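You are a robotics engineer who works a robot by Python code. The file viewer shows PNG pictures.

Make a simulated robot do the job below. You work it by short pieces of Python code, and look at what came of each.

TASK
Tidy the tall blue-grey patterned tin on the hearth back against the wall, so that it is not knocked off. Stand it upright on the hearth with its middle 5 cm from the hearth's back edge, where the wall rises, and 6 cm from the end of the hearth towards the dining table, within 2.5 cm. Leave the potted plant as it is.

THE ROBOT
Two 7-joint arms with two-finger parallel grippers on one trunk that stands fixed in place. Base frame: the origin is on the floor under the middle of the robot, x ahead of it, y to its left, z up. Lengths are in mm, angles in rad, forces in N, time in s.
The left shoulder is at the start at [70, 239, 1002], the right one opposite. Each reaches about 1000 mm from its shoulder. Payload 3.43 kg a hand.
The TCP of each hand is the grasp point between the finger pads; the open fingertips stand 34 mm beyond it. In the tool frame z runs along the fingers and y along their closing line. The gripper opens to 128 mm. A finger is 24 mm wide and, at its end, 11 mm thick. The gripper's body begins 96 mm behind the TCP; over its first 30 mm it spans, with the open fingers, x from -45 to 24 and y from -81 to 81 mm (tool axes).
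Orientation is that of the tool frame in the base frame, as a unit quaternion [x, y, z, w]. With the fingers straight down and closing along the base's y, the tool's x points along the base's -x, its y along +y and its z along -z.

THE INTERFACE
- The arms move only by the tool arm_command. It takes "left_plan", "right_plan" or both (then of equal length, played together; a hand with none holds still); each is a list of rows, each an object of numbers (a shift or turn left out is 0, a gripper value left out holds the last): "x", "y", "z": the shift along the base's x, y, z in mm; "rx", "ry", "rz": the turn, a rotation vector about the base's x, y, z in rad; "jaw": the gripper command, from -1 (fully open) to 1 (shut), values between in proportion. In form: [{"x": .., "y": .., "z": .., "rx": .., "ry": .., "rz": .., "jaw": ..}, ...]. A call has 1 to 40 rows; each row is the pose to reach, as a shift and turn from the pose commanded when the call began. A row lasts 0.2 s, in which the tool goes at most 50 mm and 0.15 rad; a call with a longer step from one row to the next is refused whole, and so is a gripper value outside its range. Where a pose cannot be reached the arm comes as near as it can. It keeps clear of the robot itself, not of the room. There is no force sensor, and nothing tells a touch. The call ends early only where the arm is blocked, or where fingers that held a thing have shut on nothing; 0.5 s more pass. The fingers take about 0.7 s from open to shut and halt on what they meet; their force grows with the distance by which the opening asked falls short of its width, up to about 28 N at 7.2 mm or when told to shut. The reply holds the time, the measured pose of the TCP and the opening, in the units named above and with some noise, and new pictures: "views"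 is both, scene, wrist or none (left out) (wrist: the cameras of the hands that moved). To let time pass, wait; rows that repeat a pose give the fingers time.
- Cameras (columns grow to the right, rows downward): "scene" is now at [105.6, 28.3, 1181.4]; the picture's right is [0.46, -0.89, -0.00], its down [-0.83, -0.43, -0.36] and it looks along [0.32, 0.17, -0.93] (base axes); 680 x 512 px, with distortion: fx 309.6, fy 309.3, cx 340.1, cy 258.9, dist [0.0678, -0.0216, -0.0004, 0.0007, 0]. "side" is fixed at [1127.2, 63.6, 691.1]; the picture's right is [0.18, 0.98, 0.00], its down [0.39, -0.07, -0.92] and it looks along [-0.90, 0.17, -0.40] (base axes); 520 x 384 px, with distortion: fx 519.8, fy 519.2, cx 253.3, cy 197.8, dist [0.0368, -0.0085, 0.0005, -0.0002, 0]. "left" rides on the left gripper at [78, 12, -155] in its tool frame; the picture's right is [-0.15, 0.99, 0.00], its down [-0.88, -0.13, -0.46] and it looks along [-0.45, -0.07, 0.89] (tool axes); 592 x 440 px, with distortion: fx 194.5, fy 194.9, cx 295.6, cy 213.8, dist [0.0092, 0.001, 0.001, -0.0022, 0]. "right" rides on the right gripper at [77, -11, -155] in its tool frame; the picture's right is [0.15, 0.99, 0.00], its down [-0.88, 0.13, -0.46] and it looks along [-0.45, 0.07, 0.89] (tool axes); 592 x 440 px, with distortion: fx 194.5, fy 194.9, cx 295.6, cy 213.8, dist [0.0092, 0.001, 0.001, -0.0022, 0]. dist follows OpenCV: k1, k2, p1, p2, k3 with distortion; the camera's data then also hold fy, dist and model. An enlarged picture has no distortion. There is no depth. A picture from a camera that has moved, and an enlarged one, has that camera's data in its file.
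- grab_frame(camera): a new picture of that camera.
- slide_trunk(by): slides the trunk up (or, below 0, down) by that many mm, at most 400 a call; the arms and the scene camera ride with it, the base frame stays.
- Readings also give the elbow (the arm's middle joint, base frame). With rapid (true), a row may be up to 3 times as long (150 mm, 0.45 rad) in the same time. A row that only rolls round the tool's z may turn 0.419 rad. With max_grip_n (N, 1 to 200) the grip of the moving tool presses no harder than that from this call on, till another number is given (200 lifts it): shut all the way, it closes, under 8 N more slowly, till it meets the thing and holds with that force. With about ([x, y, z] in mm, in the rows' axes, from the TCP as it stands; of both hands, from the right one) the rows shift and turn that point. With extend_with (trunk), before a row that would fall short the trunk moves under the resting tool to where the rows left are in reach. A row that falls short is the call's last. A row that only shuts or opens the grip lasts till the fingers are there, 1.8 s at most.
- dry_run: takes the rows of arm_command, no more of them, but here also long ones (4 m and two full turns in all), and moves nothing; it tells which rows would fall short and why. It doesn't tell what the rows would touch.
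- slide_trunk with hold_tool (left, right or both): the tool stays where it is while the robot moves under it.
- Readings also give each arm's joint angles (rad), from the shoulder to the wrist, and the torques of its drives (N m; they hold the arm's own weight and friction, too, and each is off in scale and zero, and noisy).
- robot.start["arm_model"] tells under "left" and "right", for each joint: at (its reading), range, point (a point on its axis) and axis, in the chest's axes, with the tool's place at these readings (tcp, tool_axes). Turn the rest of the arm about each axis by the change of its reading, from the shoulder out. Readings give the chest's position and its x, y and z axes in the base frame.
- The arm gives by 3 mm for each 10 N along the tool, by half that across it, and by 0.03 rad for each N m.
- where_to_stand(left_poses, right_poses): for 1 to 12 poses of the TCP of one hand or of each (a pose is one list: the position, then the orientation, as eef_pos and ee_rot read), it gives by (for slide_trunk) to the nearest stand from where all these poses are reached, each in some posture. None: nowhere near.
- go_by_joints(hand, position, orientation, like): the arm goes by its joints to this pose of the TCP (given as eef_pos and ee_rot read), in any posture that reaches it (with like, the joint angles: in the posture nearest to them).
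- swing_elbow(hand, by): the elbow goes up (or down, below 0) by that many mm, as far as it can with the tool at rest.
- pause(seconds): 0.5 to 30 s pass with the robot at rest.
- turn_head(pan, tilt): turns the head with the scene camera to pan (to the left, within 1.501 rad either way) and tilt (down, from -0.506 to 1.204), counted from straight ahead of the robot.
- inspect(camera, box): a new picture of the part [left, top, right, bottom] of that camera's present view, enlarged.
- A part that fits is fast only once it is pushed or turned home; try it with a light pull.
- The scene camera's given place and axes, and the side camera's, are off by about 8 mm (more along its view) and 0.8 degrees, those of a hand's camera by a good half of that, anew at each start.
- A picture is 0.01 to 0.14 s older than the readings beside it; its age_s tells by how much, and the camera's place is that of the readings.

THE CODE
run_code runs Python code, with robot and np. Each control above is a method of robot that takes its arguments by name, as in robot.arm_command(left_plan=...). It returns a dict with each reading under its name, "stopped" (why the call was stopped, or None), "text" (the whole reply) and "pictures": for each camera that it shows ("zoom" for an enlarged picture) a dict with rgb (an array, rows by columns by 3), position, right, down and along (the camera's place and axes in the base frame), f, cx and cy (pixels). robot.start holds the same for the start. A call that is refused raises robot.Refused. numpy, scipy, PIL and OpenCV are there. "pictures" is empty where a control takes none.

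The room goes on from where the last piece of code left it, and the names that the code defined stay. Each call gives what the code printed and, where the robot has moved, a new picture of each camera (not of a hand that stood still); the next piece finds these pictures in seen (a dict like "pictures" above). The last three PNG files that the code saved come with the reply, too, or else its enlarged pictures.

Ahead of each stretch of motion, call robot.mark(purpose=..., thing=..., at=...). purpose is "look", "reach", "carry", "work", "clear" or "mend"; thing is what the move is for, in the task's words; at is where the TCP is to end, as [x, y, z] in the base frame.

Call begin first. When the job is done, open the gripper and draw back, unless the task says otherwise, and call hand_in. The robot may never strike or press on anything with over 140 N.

Request:
begin()

```text
The code runs in /workdir/runs/start0.
time_s: 0.0
left_eef_pos: [278.4, 230.6, 463.3]
left_ee_rot: [0.0, 1.0, 0.0, -0.001]
left_grip_width: 128.0
left_joint angles: [-0.332, 0.145, -0.14, 2.334, 0.098, -1.981, 0.22]
left_joint torques: [1.04, 2.0, 0.73, 8.03, -0.05, -0.07, 0.01]
left_elbow: [-40.6, 294.5, 589.5]
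right_eef_pos: [521.2, 20.5, 507.8]
right_ee_rot: [-0.001, 1.0, 0.0, 0.0]
right_grip_width: 127.8
right_joint angles: [0.557, 0.044, -0.853, 1.609, 0.466, -1.929, 0.935]
right_joint torques: [19.05, -3.87, 2.51, 7.15, -0.01, -0.01, 0.12]
right_elbow: [312.3, -235.9, 648.5]
trunk travel left (down, up): [-482.0, 458.0]
chest position: [1.9, 0.8, 1006.3]
chest axes: [[1.0, 0.0002, -0.0022], [-0.0002, 1.0, -0.0006], [0.0022, 0.0006, 1.0]]
head pan, tilt: [0.48, 1.201]
at 0 s; pictures: scene, right, left, side
```

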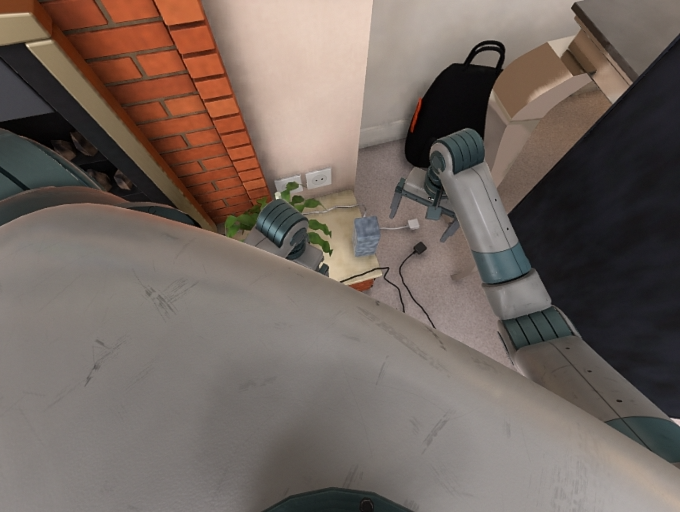

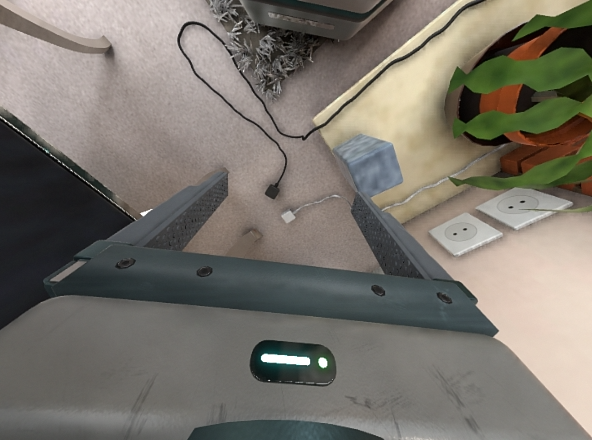

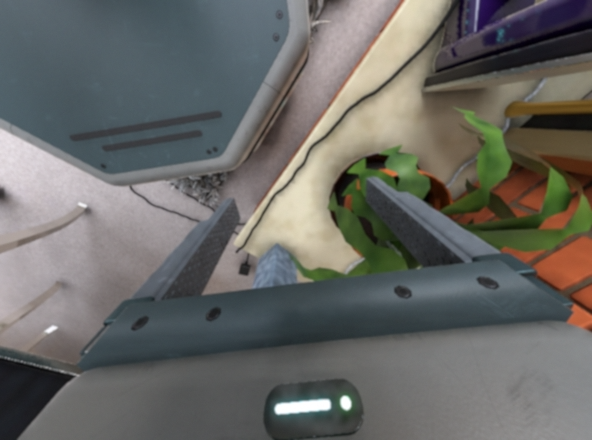

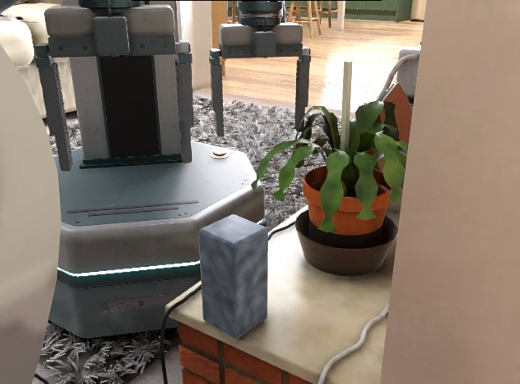

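```python
from PIL import Image
import cv2
print(robot.start.keys())
for k,v in robot.start['pictures'].items():
    print(k,{a:b for a,b in v.items() if a!='rgb'})
print(robot.start['arm_model'])
z1=robot.inspect(camera='scene',box=[270,160,430,310])
z2=robot.inspect(camera='side',box=[150,180,420,384])
z3=robot.inspect(camera='right',box=[290,80,530,280])
for i,z in enumerate((z1,z2,z3)):
    p=z['pictures']['zoom']; print(p['rgb'].shape,{a:b for a,b in p.items() if a!='rgb'})
```

```text
dict_keys(['stopped', 'text', 'time_s', 'left_eef_pos', 'left_ee_rot', 'left_grip_width', 'left_joint angles', 'left_joint torques', 'left_elbow', 'right_eef_pos', 'right_ee_rot', 'right_grip_width', 'right_joint angles', 'right_joint torques', 'right_elbow', 'trunk travel left (down, up)', 'chest position', 'chest axes', 'head pan, tilt', 'pictures', 'arm_model'])
scene {'position': array([ 105.6,   28.3, 1181.4]), 'right': array([ 4.619e-01, -8.869e-01, -4.000e-04]), 'down': array([-0.8274, -0.4308, -0.3603]), 'along': array([ 0.3193,  0.1668, -0.9328]), 'f': 309.6, 'cx': 340.1, 'cy': 258.9, 'fy': 309.3, 'dist': array([ 0.0678, -0.0216, -0.0004,  0.0007,  0.    ]), 'model': 'radial', 'age_s': 0.023}
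right {'position': array([444. ,   8.3, 663.4]), 'right': array([-1.472e-01,  9.891e-01, -5.000e-04]), 'down': array([0.8802, 0.1312, 0.456 ]), 'along': array([ 0.4511,  0.0667, -0.89  ]), 'f': 194.5, 'cx': 295.6, 'cy': 213.8, 'fy': 194.9, 'dist': array([ 0.0092,  0.001 ,  0.001 , -0.0022,  0.    ]), 'model': 'radial', 'age_s': 0.047}
left {'position': array([199.9, 243.1, 617.1]), 'right': array([ 0.1474,  0.9891, -0.0019]), 'down': array([ 0.8803, -0.1303,  0.4563]), 'along': array([ 0.451 , -0.069 , -0.8899]), 'f': 194.5, 'cx': 295.6, 'cy': 213.8, 'fy': 194.9, 'dist': array([ 0.0092,  0.001 ,  0.001 , -0.0022,  0.    ]), 'model': 'radial', 'age_s': 0.016}
side {'position': array([1127.2,   63.6,  691.1]), 'right': array([0.1826, 0.9832, 0.    ]), 'down': array([ 0.3947, -0.0733, -0.9159]), 'along': array([-0.9005,  0.1672, -0.4014]), 'f': 519.8, 'cx': 253.3, 'cy': 197.8, 'fy': 519.2, 'dist': array([ 0.0368, -0.0085,  0.0005, -0.0002,  0.    ]), 'model': 'radial', 'age_s': 0.015}
{'left': {'at': [-0.33144, 0.14504, -0.13945, 2.33385, 0.09826, -1.98147, 0.21939], 'range': [[-1.15192, 2.96706], [-0.40143, 2.56563], [-2.56563, 2.56563], [0.03491, 2.51327], [-2.86234, 2.86234], [-2.00713, 2.00713], [-3.00197, 3.00197]], 'point': [[67.8, 162.7, -4.9], [67.8, 238.8, -4.8], [26.7, 257.5, -125.2], [-38.8, 296.5, -417.0], [70.9, 275.3, -403.5], [275.4, 229.7, -311.4], [275.6, 229.7, -366.4]], 'axis': [[0.0, -1.0, -0.0006], [0.9463, 0.0002, -0.3233], [0.3199, -0.1452, 0.9363], [-0.1779, -0.9798, -0.0912], [-0.8936, 0.1996, -0.402], [-0.2174, -0.9761, -0.0013], [-0.0033, -0.0007, 1.0]], 'slides': [False, False, False, False, False, False, False], 'tcp': [276.2, 229.8, -547.4], 'tool_axes': [[-1.0, -0.0002, -0.0033], [-0.0002, 1.0, 0.0007], [0.0033, 0.0007, -1.0]]}, 'right': {'at':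 [0.55624, 0.04363, -0.85294, 1.60902, 0.46635, -1.92929, 0.93515], 'range': [[-1.15192, 2.96706], [-0.40143, 2.56563], [-2.56563, 2.56563], [0.03491, 2.51327], [-2.86234, 2.86234], [-2.00713, 2.00713], [-3.00197, 3.00197]], 'point': [[67.8, -163.9, -5.1], [67.8, -240.1, -5.1], [135.9, -245.6, -114.0], [313.4, -234.0, -357.6], [391.1, -153.3, -346.8], [518.1, 19.1, -266.0], [518.3, 19.2, -321.0]], 'axis': [[0.0, -1.0, -0.0006], [-0.8481, 0.0003, -0.5299], [0.5294, -0.0431, -0.8473], [0.6236, -0.6574, 0.4231], [0.5546, 0.7534, 0.3533], [0.8047, -0.5936, 0.0027], [0.0037, 0.0005, -1.0]], 'slides': [False, False, False, False, False, False, False], 'tcp': [518.9, 19.3, -502.0], 'tool_axes': [[-1.0, 0.0, -0.0037], [0.0, 1.0, 0.0005], [0.0037, 0.0005, -1.0]]}}
(513, 680, 3) {'position': array([ 105.6,   28.3, 1181.4]), 'right': array([ 4.619e-01, -8.869e-01, -4.000e-04]), 'down': array([-0.8274, -0.4308, -0.3603]), 'along': array([ 0.3193,  0.1668, -0.9328]), 'f': 1064.3, 'cx': 306.5, 'cy': 337.7, 'age_s': 0.023}
(385, 520, 3) {'position': array([1127.2,   63.6,  691.1]), 'right': array([0.1826, 0.9832, 0.    ]), 'down': array([ 0.3947, -0.0733, -0.9159]), 'along': array([-0.9005,  0.1672, -0.4014]), 'f': 985.2, 'cx': 200.2, 'cy': 33.6, 'age_s': 0.015}
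(444, 592, 3) {'position': array([444. ,   8.3, 663.4]), 'right': array([-1.472e-01,  9.891e-01, -5.000e-04]), 'down': array([0.8802, 0.1312, 0.456 ]), 'along': array([ 0.4511,  0.0667, -0.89  ]), 'f': 433.8, 'cx': 42.6, 'cy': 296.9, 'age_s': 0.047}
at 0 s; pictures: 002_zoom.png, 003_zoom.png, 004_zoom.png
```

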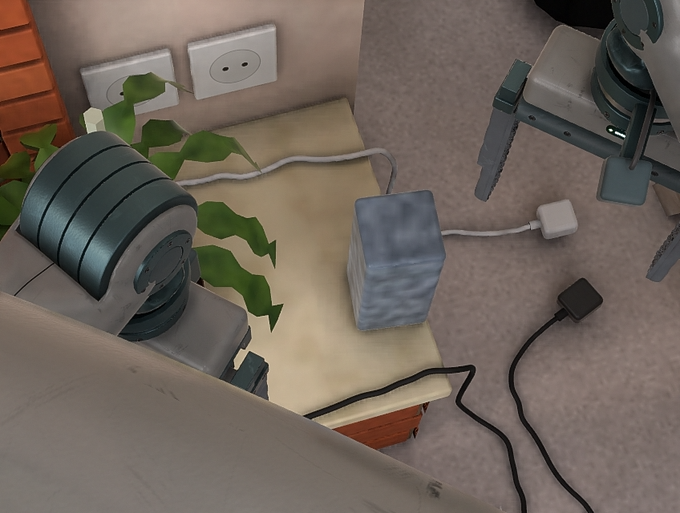

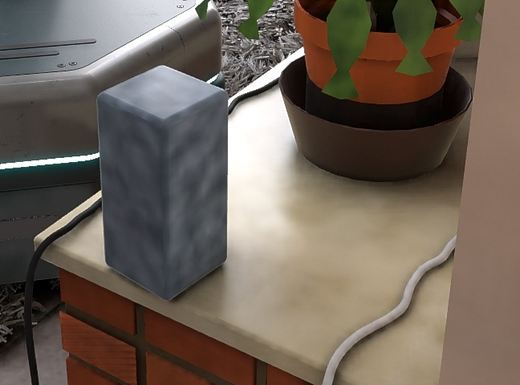

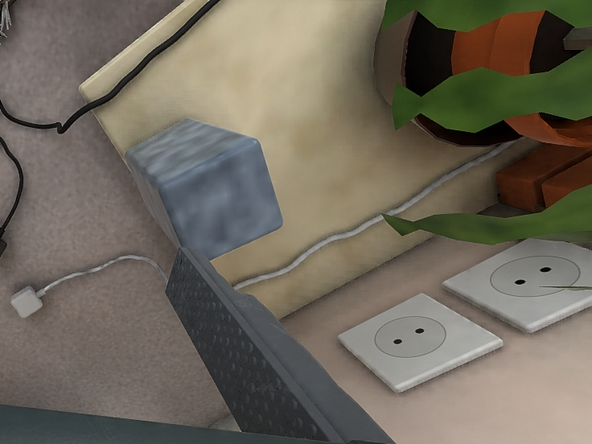

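```python
Z={}
Z['s1']=z1['pictures']['zoom'];Z['d1']=z2['pictures']['zoom'];Z['r1']=z3['pictures']['zoom']
def ray(p,u,v):
    if 'dist' in p:
        K=np.array([[p['f'],0,p['cx']],[0,p.get('fy',p['f']),p['cy']],[0,0,1]])
        x,y=cv2.undistortPoints(np.array([[[u,v]]],float),K,np.array(p['dist'],float))[0,0]
    else:
        x=(u-p['cx'])/p['f'];y=(v-p['cy'])/p['f']
    d=x*np.array(p['right'])+y*np.array(p['down'])+np.array(p['along'])
    return np.array(p['position'],float),d/np.linalg.norm(d)
def tri(*obs):
    A=np.zeros((3,3));b=np.zeros(3);rs=[]
    for p,u,v in obs:
        o,d=ray(p,u,v);M=np.eye(3)-np.outer(d,d);A+=M;b+=M@o;rs.append((o,M))
    X=np.linalg.solve(A,b)
    return X.round(1),[round(float(np.linalg.norm(M@(X-o))),1) for o,M in rs]
def onz(p,u,v,z):
    o,d=ray(p,u,v);return (o+d*(z-o[2])/d[2]).round(1)
def proj(p,X):
    X=np.atleast_2d(np.array(X,float))-p['position']
    c=np.stack([X@p['right'],X@p['down'],X@p['along']],1)
    K=np.array([[p['f'],0,p['cx']],[0,p.get('fy',p['f']),p['cy']],[0,0,1]])
    return cv2.projectPoints(c,np.zeros(3),np.zeros(3),K,np.array(p.get('dist',np.zeros(5)),float))[0][:,0]
s,d,r=Z['s1'],Z['d1'],Z['r1']
print('hearth front corner',tri((s,451,389),(d,35,238),(r,80,88)))
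print('tin top FL (front, plant side)',tri((s,363,264),(d,163,65),(r,258,139)))
print('tin top FR (front, end side)',tri((s,445,252),(d,98,95),(r,157,177)))
print('tin top BL ',tri((s,355,199),(d,227,91),(r,284,226)))
print('tin top BR ',tri((s,432,190),(d,165,122)))
print('tin bottom FR ',tri((s,428,321),(d,106,264),(r,125,154)))
print('tin bottom FL ',tri((s,358,331),(r,188,118)))
print('socket R lower-left',tri((s,194,99),(r,423,294)))
print('socket R lower-right',tri((s,277,80),(r,338,336)))
print('socket R upper-right',tri((s,277,26),(r,398,390)))
print('socket R upper-left',tri((s,188,45),(r,502,342)))
a=robot.inspect(camera='scene',box=[310,180,390,240]);Z['s2']=a['pictures']['zoom']
a=robot.inspect(camera='scene',box=[320,205,420,295]);Z['s3']=a['pictures']['zoom']
a=robot.inspect(camera='left',box=[215,190,375,310]);Z['l1']=a['pictures']['zoom']
```

```text
hearth front corner (array([450.7,  50.5, 219.8]), [3.9, 2.9, 6.7])
tin top FL (front, plant side) (array([461.7, 157.4, 369.4]), [5.1, 1.9, 6.6])
tin top FR (front, end side) (array([499.3, 101.7, 369.3]), [7.4, 4.5, 10.5])
tin top BL  (array([514.2, 194.4, 370. ]), [1.9, 2.9, 4.4])
tin top BR  (array([553.7, 143.2, 372.5]), [3.0, 3.0])
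tin bottom FR  (array([501.6, 102.3, 224.1]), [1.6, 3.9, 4.8])
tin bottom FL  (array([462.3, 155.2, 217.1]), [4.8, 4.8])
socket R lower-left (array([579.1, 400.4, 290.3]), [3.1, 3.1])
socket R lower-right (array([634.7, 338. , 293.2]), [2.9, 2.9])
socket R upper-right (array([634.5, 335.8, 378.4]), [3.1, 3.1])
socket R upper-left (array([580.9, 398.7, 374. ]), [3.9, 3.9])
at 0 s; pictures: 005_zoom.png, 006_zoom.png, 007_zoom.png
```

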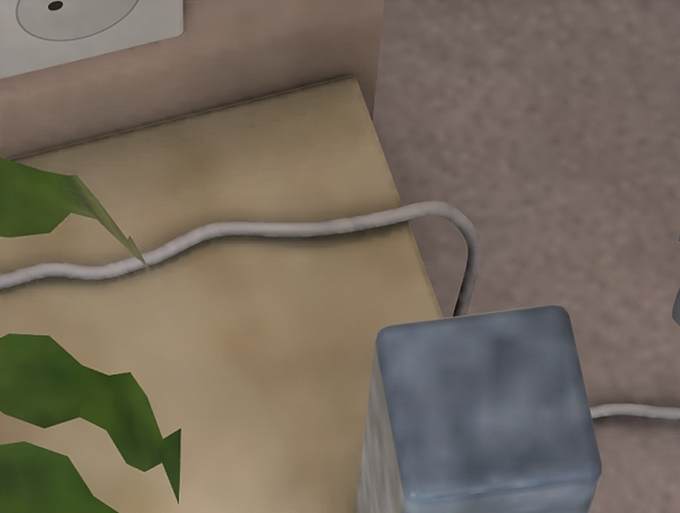

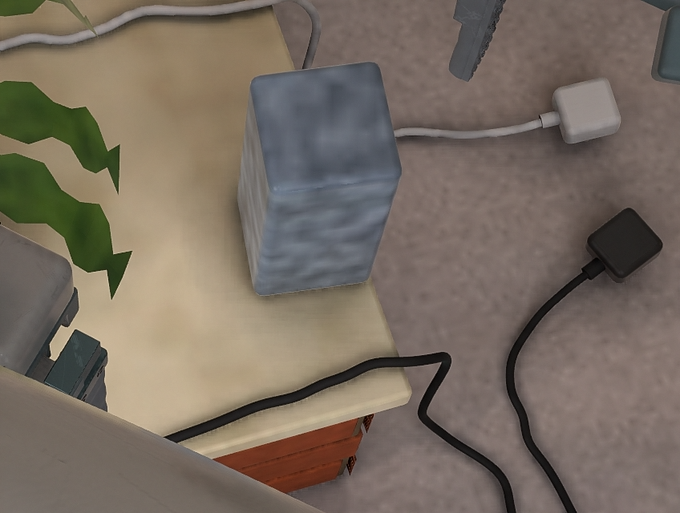

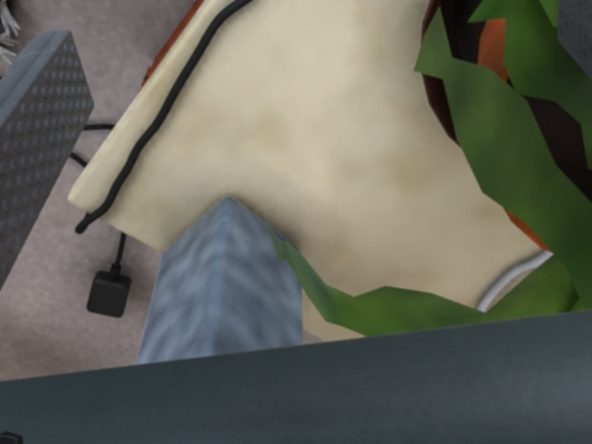

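```python
from scipy.optimize import least_squares
from scipy.spatial.transform import Rotation as R
s2,s3,l1=Z['s2'],Z['s3'],Z['l1']
for n,p,pts in [('scene back corner, back edge',s2,[(355,77),(20,160),(180,122)]),('scene end edge',s2,[(398,205),(440,312)]),('scene lead',s2,[(400,214),(320,229),(220,230),(145,260),(100,272),(50,270),(0,282)]),('scene front corner',s3,[(410,392),(220,442)]),
  ('right back edge',r,[(281,319),(430,238),(497,203)]),('right lead',r,[(240,286),(290,267),(330,240),(385,216),(440,180),(500,148)]),('right front',r,[(80,88),(185,0)]),('right end',r,[(125,165),(165,235)]),('side end',d,[(35,238),(160,303),(320,378)]),('side lead',d,[(335,358),(370,328),(405,305),(420,270),(455,243)])]:
    print(n,[onz(p,u,v,222 if 'lead' in n else 220).tolist()[:2] for u,v in pts])
def topdown(p,z,x0=380,x1=760,y0=0,y1=480,sc=1.6):
    ys=np.arange(y1,y0,-1/sc);xs=np.arange(x1,x0,-1/sc)
    Y,X=np.meshgrid(ys,xs)
    uv=proj(p,np.stack([X.ravel(),Y.ravel(),np.full(X.size,z)],1)).reshape(*X.shape,2).astype(np.float32)
    im=cv2.remap(np.ascontiguousarray(p['rgb']),uv[...,0],uv[...,1],cv2.INTER_LINEAR)
    for x in range(400,x1,50):
        cv2.line(im,(0,int((x1-x)*sc)),(im.shape[1],int((x1-x)*sc)),(255,255,0),1);cv2.putText(im,str(x),(2,int((x1-x)*sc)-2),0,0.4,(255,0,0))
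    for y in range(50,y1,50):
        cv2.line(im,(int((y1-y)*sc),0),(int((y1-y)*sc),im.shape[0]),(255,255,0),1);cv2.putText(im,str(y),(int((y1-y)*sc)+2,12),0,0.4,(255,0,0))
    return im
Image.fromarray(topdown(s,220)).save('td_s.png');Image.fromarray(topdown(r,220)).save('td_r.png');Image.fromarray(topdown(d,220)).save('td_d.png')
```

```text
scene back corner, back edge [[696.3, 288.7], [594.1, 395.8], [641.9, 344.6]]
scene end edge [[648.3, 244.4], [610.8, 206.4]]
scene lead [[643.7, 241.2], [621.8, 267.6], [602.1, 304.4], [575.1, 325.4], [561.5, 339.2], [552.8, 358.0], [538.3, 373.6]]
scene front corner [[452.0, 54.4], [375.2, 137.4]]
right back edge [[656.3, 323.8], [537.2, 442.3], [491.7, 489.9]]
right lead [[621.2, 259.7], [590.8, 306.0], [554.6, 335.7], [521.3, 380.7], [478.4, 416.6], [441.4, 457.1]]
right front [[449.8, 43.8], [370.4, 119.5]]
right end [[511.0, 100.8], [575.8, 160.1]]
side end [[450.7, 53.3], [549.0, 141.0], [643.9, 234.1]]
side lead [[629.7, 248.8], [605.3, 282.3], [586.3, 315.8], [549.4, 342.2], [521.7, 383.0]]
at 0 s; pictures: td_s.png, td_r.png, td_d.png
```

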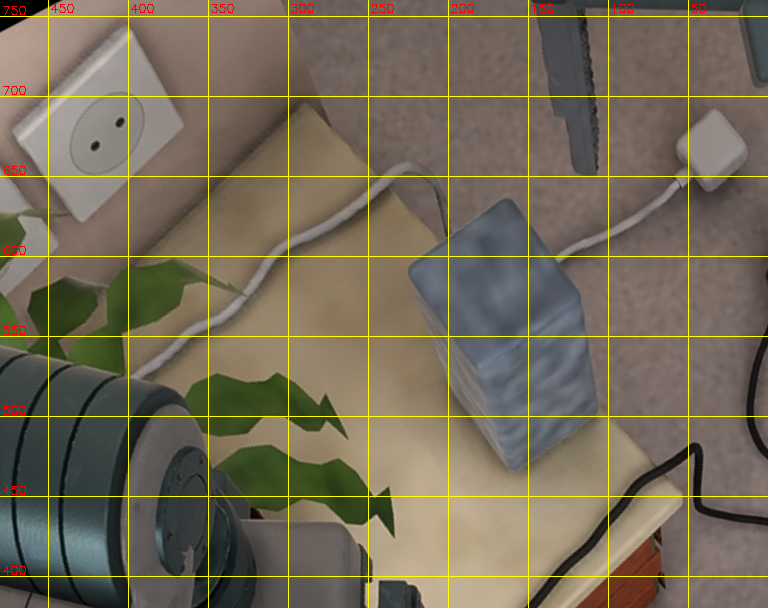

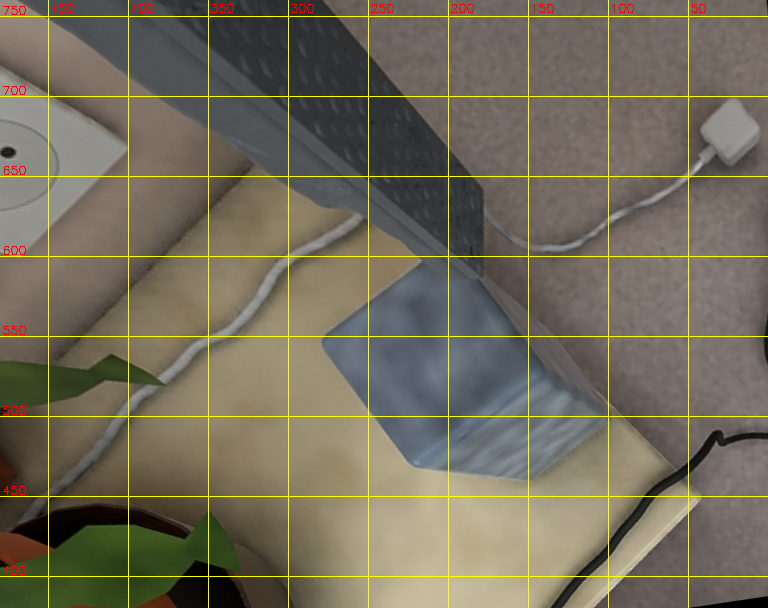

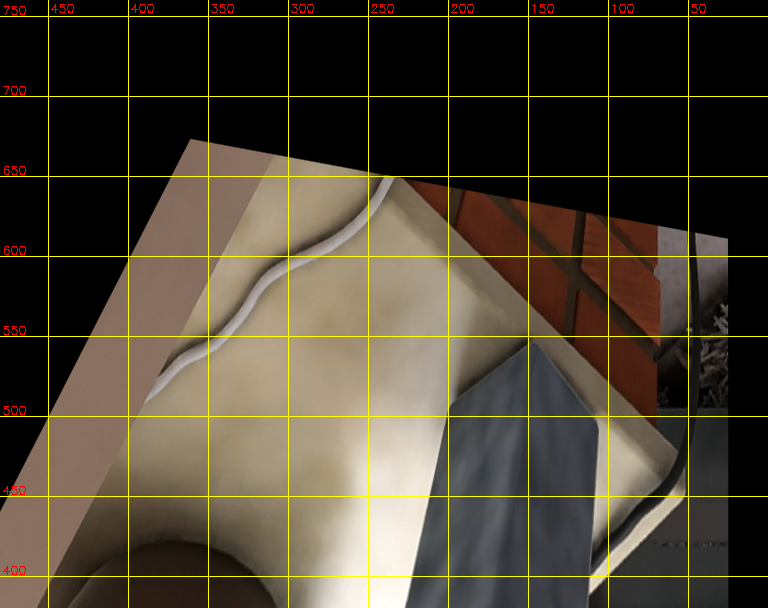

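```python
a=robot.inspect(camera='side',box=[210,40,450,280]);Z['d2']=a['pictures']['zoom']
a=robot.inspect(camera='right',box=[420,0,592,230]);Z['r2']=a['pictures']['zoom']
a=robot.inspect(camera='left',box=[280,80,592,300]);Z['l2']=a['pictures']['zoom']
print('leaf wall tip',tri((s,260,172),(r,382,214)))
print('leaf mid tip',tri((s,276,266),(r,396,130)),tri((s,277,240),(r,396,130)),tri((s,276,266),(r,398,85)))
def toolR(yaw,tilt):
    R0=R.from_quat([0,1,0,0])
    return R.from_euler('z',yaw,degrees=True)*R.from_euler('y',-tilt,degrees=True)*R0
print(toolR(44,30).as_matrix().round(2))
for tilt in (15,25,35,45):
    P=[[507,149,335]+toolR(36,tilt).as_quat().tolist(),[616,295,335]+toolR(44,tilt).as_quat().tolist(),[616,295,365]+toolR(44,tilt).as_quat().tolist()]
    print(tilt,'R',robot.where_to_stand(right_poses=P)['text'])
    print(tilt,'L',robot.where_to_stand(left_poses=P)['text'])
```

```text
leaf wall tip (array([506.4, 283.9, 342.3]), [8.9, 8.9])
leaf mid tip (array([436.8, 231.6, 365.7]), [7.2, 7.2]) (array([444.4, 232.3, 377.1]), [3.5, 3.5]) (array([421.4, 220.2, 379.1]), [4.6, 4.6])
[[-0.62 -0.69  0.36]
 [-0.6   0.72  0.35]
 [-0.5   0.   -0.87]]
15 R by: -400.0
15 L by: -100.0
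25 R by: -400.0
25 L by: -100.0
35 R by: -400.0
35 L by: -100.0
45 R by: -400.0
45 L by: -100.0
at 0 s; pictures: scene, side, 008_zoom.png, 009_zoom.png, 010_zoom.png
```

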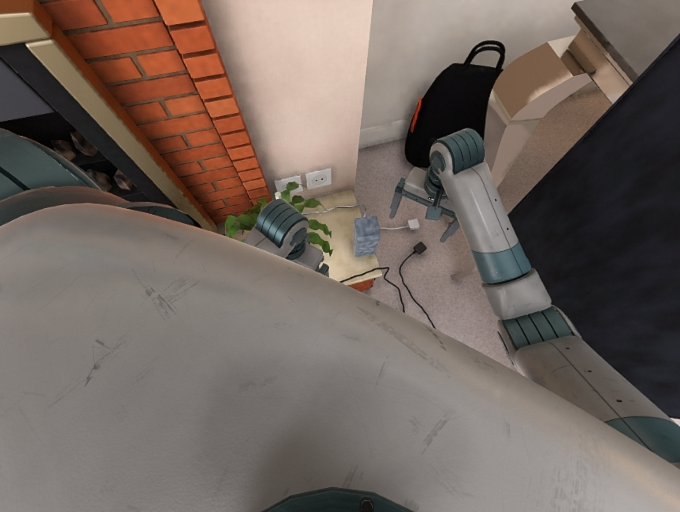

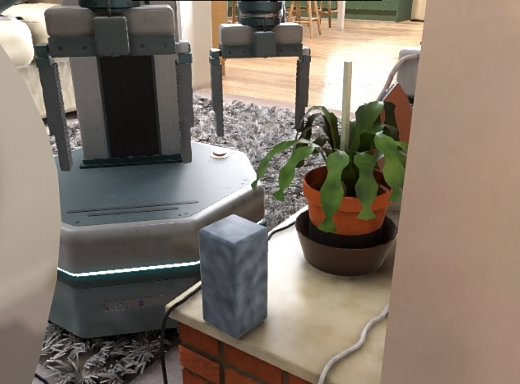

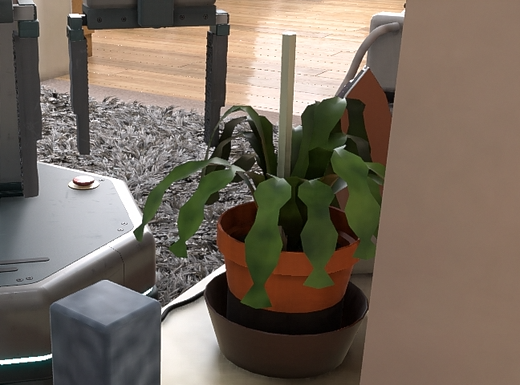

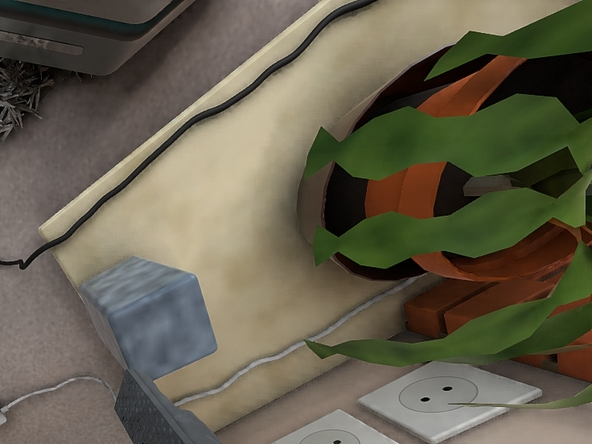

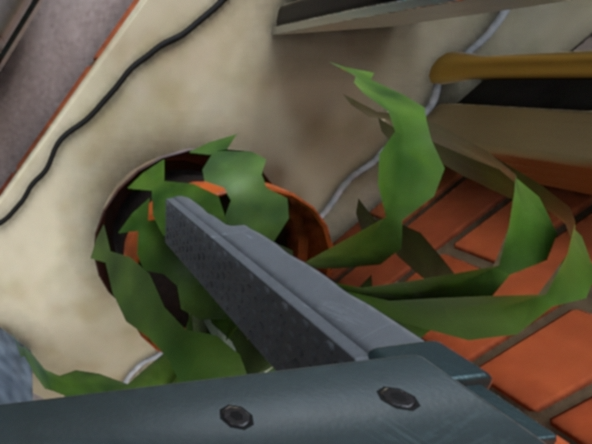

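```python
d2,r2,l2=Z['d2'],Z['r2'],Z['l2']
sc0=robot.start['pictures']['scene']
print('stake top',tri((s,93,116),(d2,289,35)))
print('leaf A (left most in side)',tri((s,272,332),(d2,137,239)),tri((s,272,332),(d2,137,239),(r2,305,177)))
print('leaf B',tri((s,276,266),(d2,183,259)),tri((s,276,266),(d2,183,259),(r2,316,266)))
print('leaf C',tri((s,260,172),(d2,255,306)),tri((s,260,172),(d2,241,301),(r2,304,341)))
print('leaf D',tri((s,192,92),(d2,320,287)),tri((s,192,92),(d2,320,287),(r2,450,404)))
print('saucer',onz(d,375,180,220),onz(d,298,140,220))
def rel(hand,pos,Rg,st=None):
    st=st or cur
    p0=np.array(st[hand+'_eef_pos']);R0=R.from_quat(st[hand+'_ee_rot'])
    dp=np.array(pos)-p0;rv=(Rg*R0.inv()).as_rotvec()
    return dict(x=float(dp[0]),y=float(dp[1]),z=float(dp[2]),rx=float(rv[0]),ry=float(rv[1]),rz=float(rv[2]))
cur=robot.start
for tilt in (20,30,40):
  for h in ('left','right'):
    rows=[rel(h,[460,115,430],toolR(36,tilt)),rel(h,[507,149,335],toolR(36,tilt)),rel(h,[616,295,360],toolR(44,tilt)),rel(h,[616,295,335],toolR(44,tilt))]
    if h=='left':
        o=robot.dry_run(left_plan=rows,right_plan=[dict(x=0,y=-170,z=60)]*4)
    else: o=robot.dry_run(right_plan=rows)
    print(tilt,h,o['text'])
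```

```text
stake top (array([391.3, 339.7, 567.8]), [0.5, 0.5])
leaf A (left most in side) (array([374.7, 201.8, 370.7]), [1.2, 1.2]) (array([382.5, 201.2, 369.4]), [7.2, 4.6, 8.8])
leaf B (array([430.1, 231.4, 369.6]), [5.3, 5.3]) (array([435.7, 231.6, 370.7]), [8.5, 4.5, 6.3])
leaf C (array([507.9, 283.8, 356.6]), [0.9, 0.9]) (array([501.3, 274.8, 357.3]), [10.5, 2.7, 8.8])
leaf D (array([529.3, 348.1, 387.1]), [17.1, 17.1]) (array([524.1, 351.4, 394.1]), [12.3, 23.5, 13.4])
saucer [417.7 353.5 220. ] [336.5 305.5 220. ]
20 left every row is in reach
20 right right hand would fall short: row 3, 4 (row 3: the arm would meet the robot's body; short by 81.0 mm and 0.052 rad; the last pose is in reach with the trunk moved by -250.0 mm; with extend_with the robot looks for a place from which the rows are in reach)
30 left every row is in reach
30 right right hand would fall short: row 3, 4 (row 3: the arm would meet the robot's body; short by 57.0 mm and 0.052 rad; the last pose is in reach with the trunk moved by -200.0 mm; with extend_with the robot looks for a place from which the rows are in reach)
40 left every row is in reach
40 right right hand would fall short: row 3, 4 (row 3: the arm would meet the robot's body; short by 33.0 mm and 0.017 rad; the last pose is in reach with the trunk moved by -150.0 mm; with extend_with the robot looks for a place from which the rows are in reach)
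at 0 s; pictures: scene, side
```

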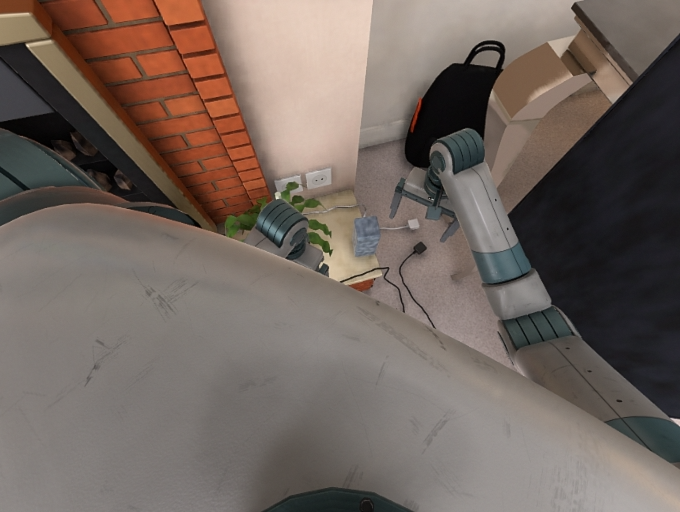

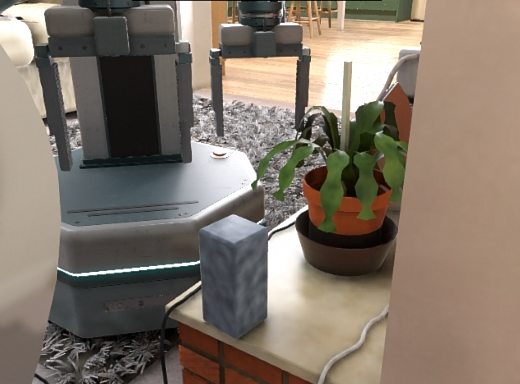

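```python
r0=robot.start['pictures']['right'];l0=robot.start['pictures']['left'];d0=robot.start['pictures']['side']
for z in (0,200,300,400,450,500,600,750):
    print(z,'scene',onz(sc0,679,35,z),onz(sc0,510,213,z),onz(sc0,679,415,z),'right',onz(r0,0,110,z) if z<650 else '',onz(r0,135,215,z) if z<650 else '')
print('chair foot',tri((sc0,456,277),(r0,250,236)))
a=robot.inspect(camera='scene',box=[380,0,680,300]);Z['s4']=a['pictures']['zoom']
a=robot.inspect(camera='right',box=[0,0,300,300]);Z['r3']=a['pictures']['zoom']
a=robot.inspect(camera='scene',box=[260,170,360,260]);Z['s5']=a['pictures']['zoom']
```

```text
0 scene [2455.7 -758.5    0. ] [1028.6 -303.9    0. ] [ 535.1 -998.4    0. ] right [ 568.5 -846.9    0. ] [ 874.7 -544.8    0. ]
200 scene [2057.9 -625.3  200. ] [ 872.4 -247.7  200. ] [ 462.4 -824.6  200. ] right [ 531.  -589.1  200. ] [ 744.9 -378.1  200. ]
300 scene [1858.9 -558.7  300. ] [ 794.2 -219.5  300. ] [ 426.  -737.7  300. ] right [ 512.2 -460.2  300. ] [ 680.  -294.7  300. ]
400 scene [1660.  -492.1  400. ] [ 716.1 -191.4  400. ] [ 389.7 -650.8  400. ] right [ 493.4 -331.3  400. ] [ 615.  -211.3  400. ]
450 scene [1560.6 -458.8  450. ] [ 677.1 -177.4  450. ] [ 371.5 -607.3  450. ] right [ 484.  -266.8  450. ] [ 582.6 -169.6  450. ]
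500 scene [1461.1 -425.5  500. ] [ 638.  -163.3  500. ] [ 353.3 -563.9  500. ] right [ 474.7 -202.3  500. ] [ 550.1 -127.9  500. ]
600 scene [1262.2 -358.9  600. ] [ 559.9 -135.2  600. ] [ 317. -477.  600.] right [455.9 -73.4 600. ] [485.2 -44.6 600. ]
750 scene [ 963.8 -259.   750. ] [442.7 -93.  750. ] [ 262.4 -346.6  750. ] right  
chair foot (array([ 116.9,   57.5, 1143.4]), [36.1, 36.1])
at 0 s; pictures: 027_zoom.png, 028_zoom.png, 029_zoom.png
```

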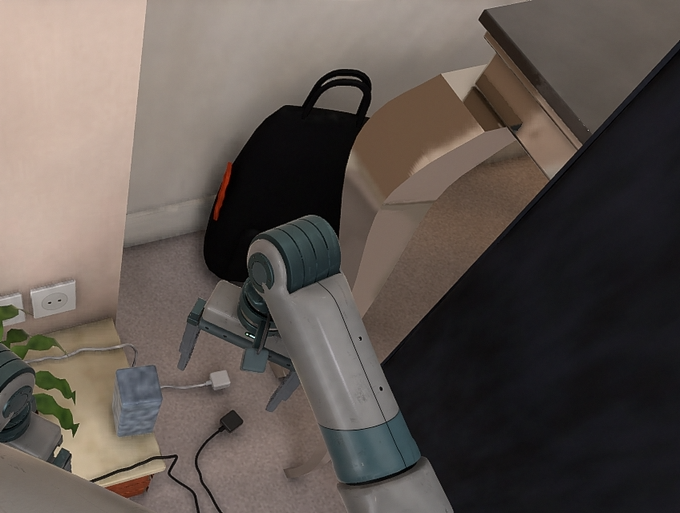

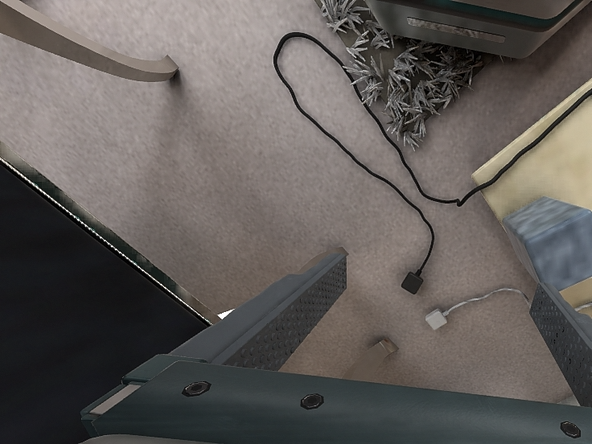

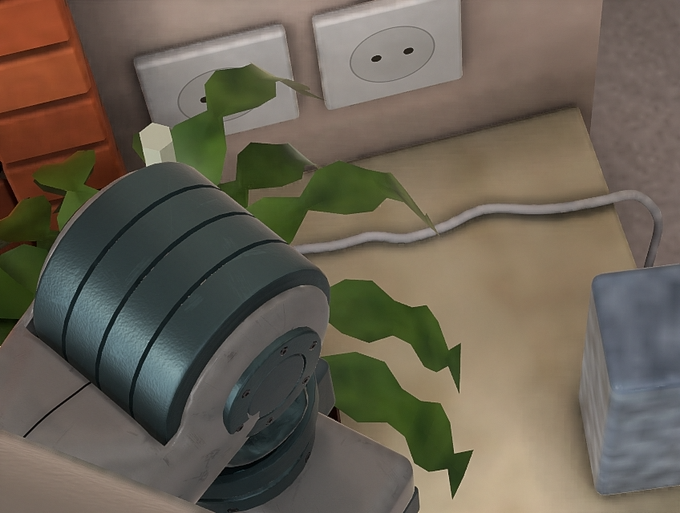

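```python
from scipy.interpolate import CubicSpline, PchipInterpolator
cmd={h:[np.array(robot.start[h+'_eef_pos'],float),R.from_quat(robot.start[h+'_ee_rot'])] for h in ('left','right')}
def path(hand,wps,n,jaw=None,ease=True):
    p0,R0=cmd[hand]
    P=np.array([p0]+[np.array(w[0],float) for w in wps]);V=np.array([np.zeros(3)]+[(w[1]*R0.inv()).as_rotvec() for w in wps])
    L=np.r_[0,np.cumsum(np.linalg.norm(np.diff(P,axis=0),axis=1)+1e-6)];L/=L[-1]
    fp=PchipInterpolator(L,P);fv=PchipInterpolator(L,V)
    t=np.arange(1,n+1)/n
    u=0.35*t+0.65*(3*t**2-2*t**3) if ease else t
    rows=[]
    for i,k in enumerate(u):
        dp=fp(k)-p0;rv=fv(k)
        row=dict(x=float(dp[0]),y=float(dp[1]),z=float(dp[2]),rx=float(rv[0]),ry=float(rv[1]),rz=float(rv[2]))
        if jaw is not None: row['jaw']=float(jaw)
        rows.append(row)
    return rows
def commit(hand,rows):
    r_=rows[-1];p0,R0=cmd[hand]
    cmd[hand]=[p0+np.array([r_.get(k,0) for k in 'xyz']),R.from_rotvec([r_.get(k,0) for k in ('rx','ry','rz')])*R0]
TILT=22
Rg=toolR(35.5,TILT);zg=Rg.as_matrix()[:,2]
G=np.array([507,149,340.]);pre=G-95*zg;print(pre)
Lp=path('left',[([335,160,475],toolR(12,9)),([420,115,470],toolR(28,18)),(pre,Rg)],12,jaw=-0.6)
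Rp=path('right',[([485,-130,515],cmd['right'][1])],6);Rp=Rp+[Rp[-1]]*6
for x in Lp: print((cmd['left'][0]+[x['x'],x['y'],x['z']]).round())
o=robot.dry_run(left_plan=Lp,right_plan=Rp);print({k:v for k,v in o.items() if k!='pictures'})
```

```text
[478.02756111 128.33416018 428.08246618]
[284. 221. 466.]
[293. 206. 469.]
[306. 189. 472.]
[323. 171. 474.]
[343. 154. 475.]
[368. 136. 474.]
[394. 121. 472.]
[419. 115. 470.]
[439. 116. 463.]
[457. 119. 450.]
[470. 124. 437.]
[478. 128. 428.]
{'stopped': None, 'text': 'every row is in reach', 'every row is in reach': ''}
at 0 s; pictures: scene, side
```

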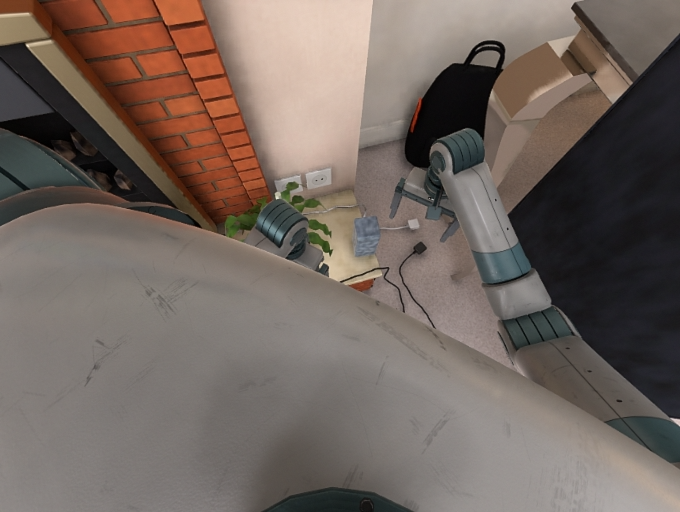

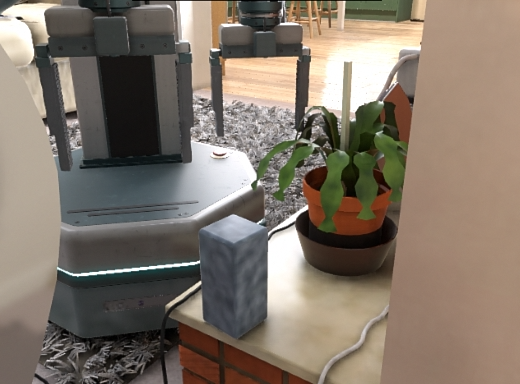

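```python
robot.mark(purpose='reach',thing='tall blue-grey patterned tin',at=G.tolist())
cur=robot.arm_command(left_plan=Lp,right_plan=Rp);commit('left',Lp);commit('right',Rp)
print(cur['text'])
```

```text
time_s: 1.6
left_eef_pos: [323.2, 173.5, 472.4]
left_ee_rot: [-0.085, 0.994, 0.005, 0.065]
left_grip_width: 101.9
left_joint angles: [-0.278, 0.01, -0.248, 2.307, -0.115, -1.913, 0.363]
left_joint torques: [2.88, -2.52, -0.76, 7.95, -0.26, 0.05, 0.06]
left_elbow: [-17.4, 234.1, 579.3]
right_eef_pos: [493.5, -79.8, 515.3]
right_ee_rot: [-0.001, 1.0, -0.001, 0.005]
right_grip_width: 127.8
right_joint angles: [0.634, 0.37, -1.031, 1.852, 0.742, -1.831, 1.115]
right_joint torques: [18.28, 2.07, 5.33, 6.47, -0.09, -0.13, 0.21]
right_elbow: [328.3, -371.3, 682.7]
left joints allow a turn about the tool's z of: [5.411, -0.349]
right joints allow a turn about the tool's z of: [2.094, -4.538]
trunk travel left (down, up): [-482.0, 458.0]
chest position: [2.0, 0.2, 1006.9]
chest axes: [[1.0, -0.0001, -0.0016], [0.0001, 1.0, -0.0006], [0.0016, 0.0006, 1.0]]
head pan, tilt: [0.48, 1.201]
stopped in row 6 (right hand): the arm was blocked; the commanded pose is now the measured one
at 2 s; pictures: scene, right, left, side
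```

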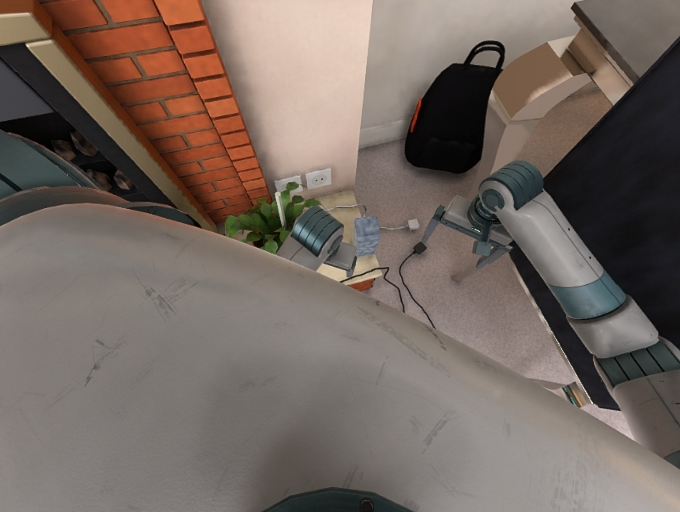

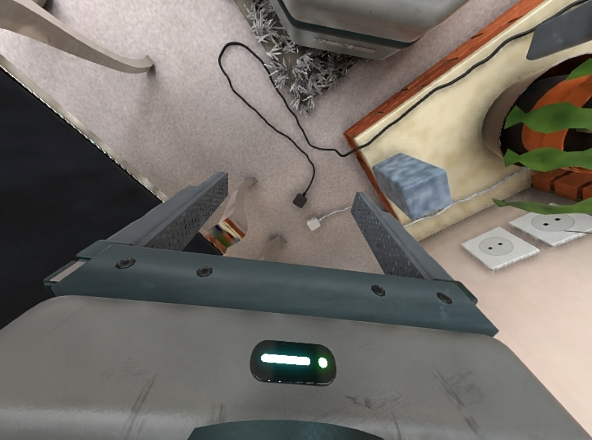

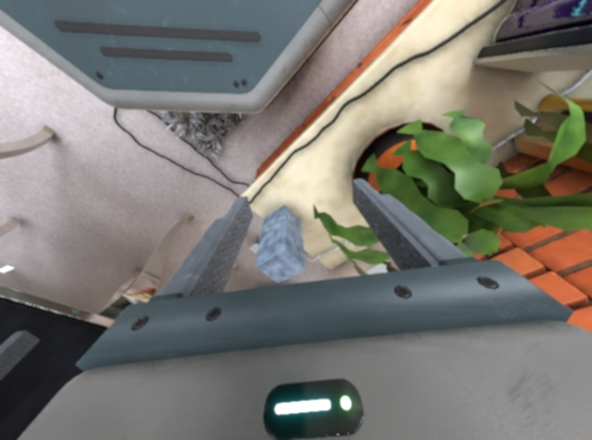

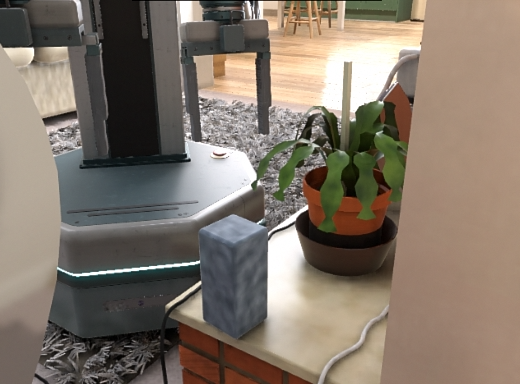

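```python
def resync(st):
    for h in ('left','right'): cmd[h]=[np.array(st[h+'_eef_pos'],float),R.from_quat(st[h+'_ee_rot'])]
resync(cur)
S1=dict(seen)
def plane(p,a,b):
    o,d1=ray(p,*a);_,d2_=ray(p,*b);n=np.cross(d1,d2_);n/=np.linalg.norm(n);return n,n@o
def hit(p,uv,pl):
    o,d_=ray(p,*uv);n,c=pl;return (o+d_*(c-n@o)/(n@d_)).round()
pl=plane(S1['right'],(0,64),(158,203));pl0=plane(r0,(0,117),(135,219))
for uv in [(510,255),(550,330),(590,405)]: print(hit(S1['scene'],uv,pl),hit(S1['scene'],uv,pl0))
df=np.abs(cv2.GaussianBlur(S1['scene']['rgb'],(3,3),0).astype(int)-cv2.GaussianBlur(sc0['rgb'],(3,3),0)).clip(0,63)*4
Image.fromarray(df.astype(np.uint8)).save('diff.png')
a=robot.inspect(camera='scene',box=[420,180,680,480]);Z['s6']=a['pictures']['zoom'];Image.fromarray(Z['s6']['rgb']).save('s6.png')
df=np.abs(cv2.GaussianBlur(S1['side']['rgb'],(3,3),0).astype(int)-cv2.GaussianBlur(d0['rgb'],(3,3),0)).clip(0,63)*4
Image.fromarray(df.astype(np.uint8)).save('diff2.png')
```

```text
[ 535. -199.  492.] [ 577. -221.  425.]
[ 406. -324.  488.] [ 424. -346.  444.]
[ 296. -424.  488.] [ 303. -441.  462.]
at 2 s; pictures: diff.png, s6.png, diff2.png
```

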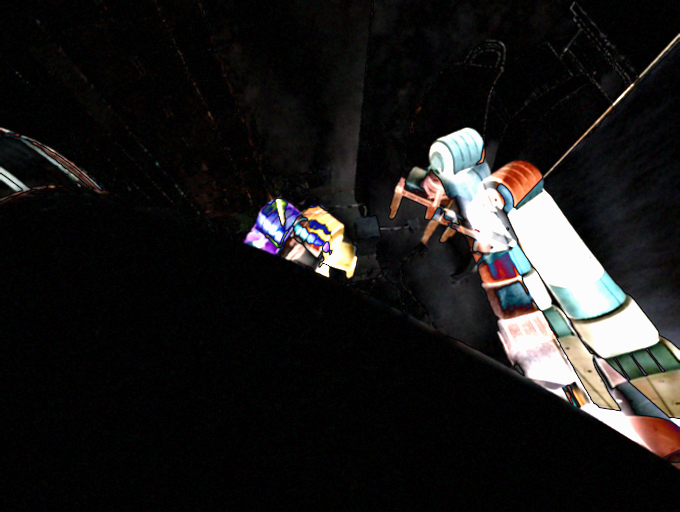

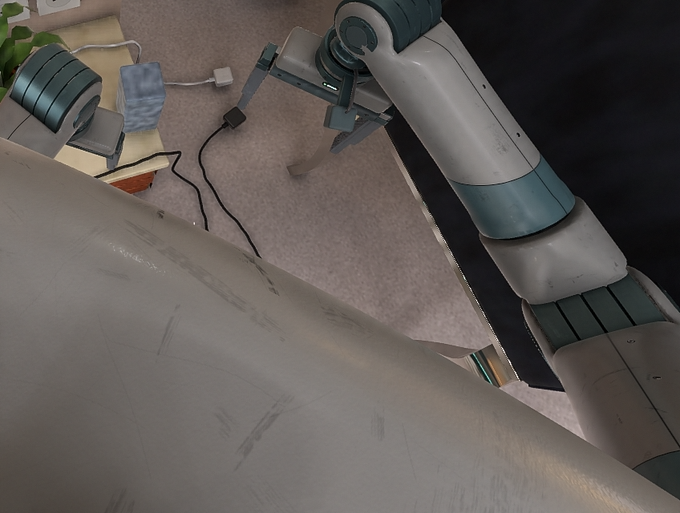

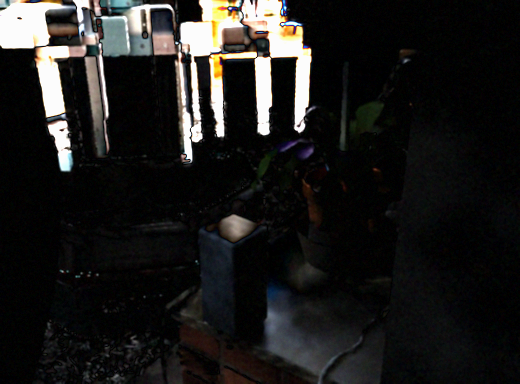

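```python
robot.mark(purpose='mend',thing='right elbow off the chair back',at=[float(v) for v in cur['right_eef_pos']])
cur=robot.swing_elbow(hand='right',by=-40);print(cur['text'])
```

```text
time_s: 2.7
left_eef_pos: [321.4, 173.4, 471.9]
left_ee_rot: [-0.082, 0.995, 0.004, 0.063]
left_grip_width: 101.9
left_joint angles: [-0.278, 0.012, -0.246, 2.309, -0.11, -1.916, 0.36]
left_joint torques: [2.48, -2.07, -0.51, 7.84, -0.1, 0.14, 0.01]
left_elbow: [-13.9, 234.8, 581.4]
right_eef_pos: [494.1, -79.7, 514.9]
right_ee_rot: [-0.001, 1.0, 0.001, 0.003]
right_grip_width: 127.8
right_joint angles: [0.508, 0.281, -0.838, 1.848, 0.592, -1.944, 0.958]
right_joint torques: [17.31, 0.27, 4.51, 7.16, -0.04, 0.0, 0.06]
right_elbow: [293.5, -332.4, 647.3]
trunk travel left (down, up): [-482.0, 458.0]
chest position: [1.9, -0.2, 1006.1]
chest axes: [[1.0, 0.0, -0.0021], [0.0, 1.0, 0.0001], [0.0021, -0.0001, 1.0]]
head pan, tilt: [0.48, 1.201]
at 3 s; pictures: scene, side
```

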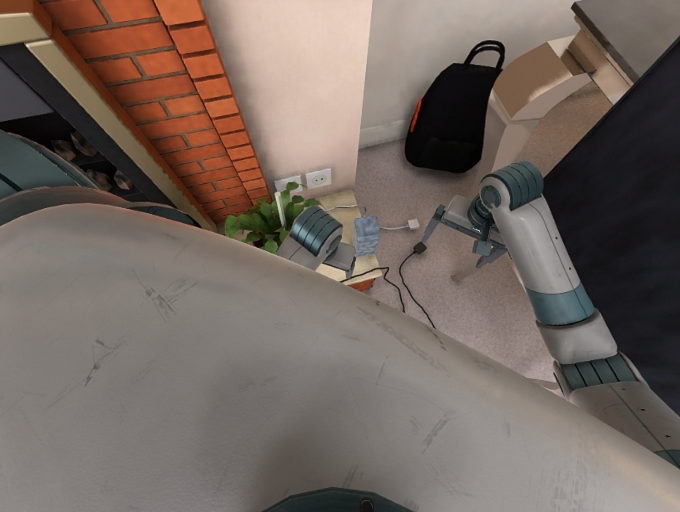

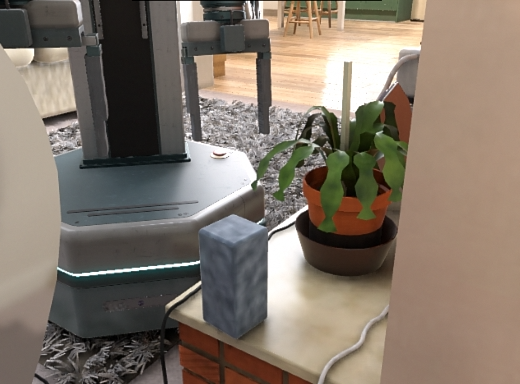

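```python
def edge(im,v,u0,u1):
    g=im[v-1:v+2,u0:u1].astype(float).mean((0,2));k=np.diff(g);i=k.argmin();w=np.clip(-k[max(i-2,0):i+3],0,None)
    return round(u0+(w*np.arange(max(i-2,0),max(i-2,0)+len(w))).sum()/w.sum(),1)
for v,u0,u1 in ((60,635,675),(110,590,630),(150,555,590)):
    print([edge(p['rgb'],v,u0,u1) for p in (sc0,S1['scene'],seen['scene'])])
a=robot.inspect(camera='right',box=[330,110,560,280]);Z['r4']=a['pictures']['zoom']
a=robot.inspect(camera='left',box=[220,175,380,295]);Z['l3']=a['pictures']['zoom']
a=robot.inspect(camera='side',box=[160,205,310,345]);Z['d3']=a['pictures']['zoom']
```

```text
[np.float64(653.5), np.float64(655.8), np.float64(655.5)]
[np.float64(606.0), np.float64(608.2), np.float64(607.8)]
[np.float64(567.9), np.float64(569.5), np.float64(569.5)]
at 3 s; pictures: 037_zoom.png, 038_zoom.png, 039_zoom.png
```

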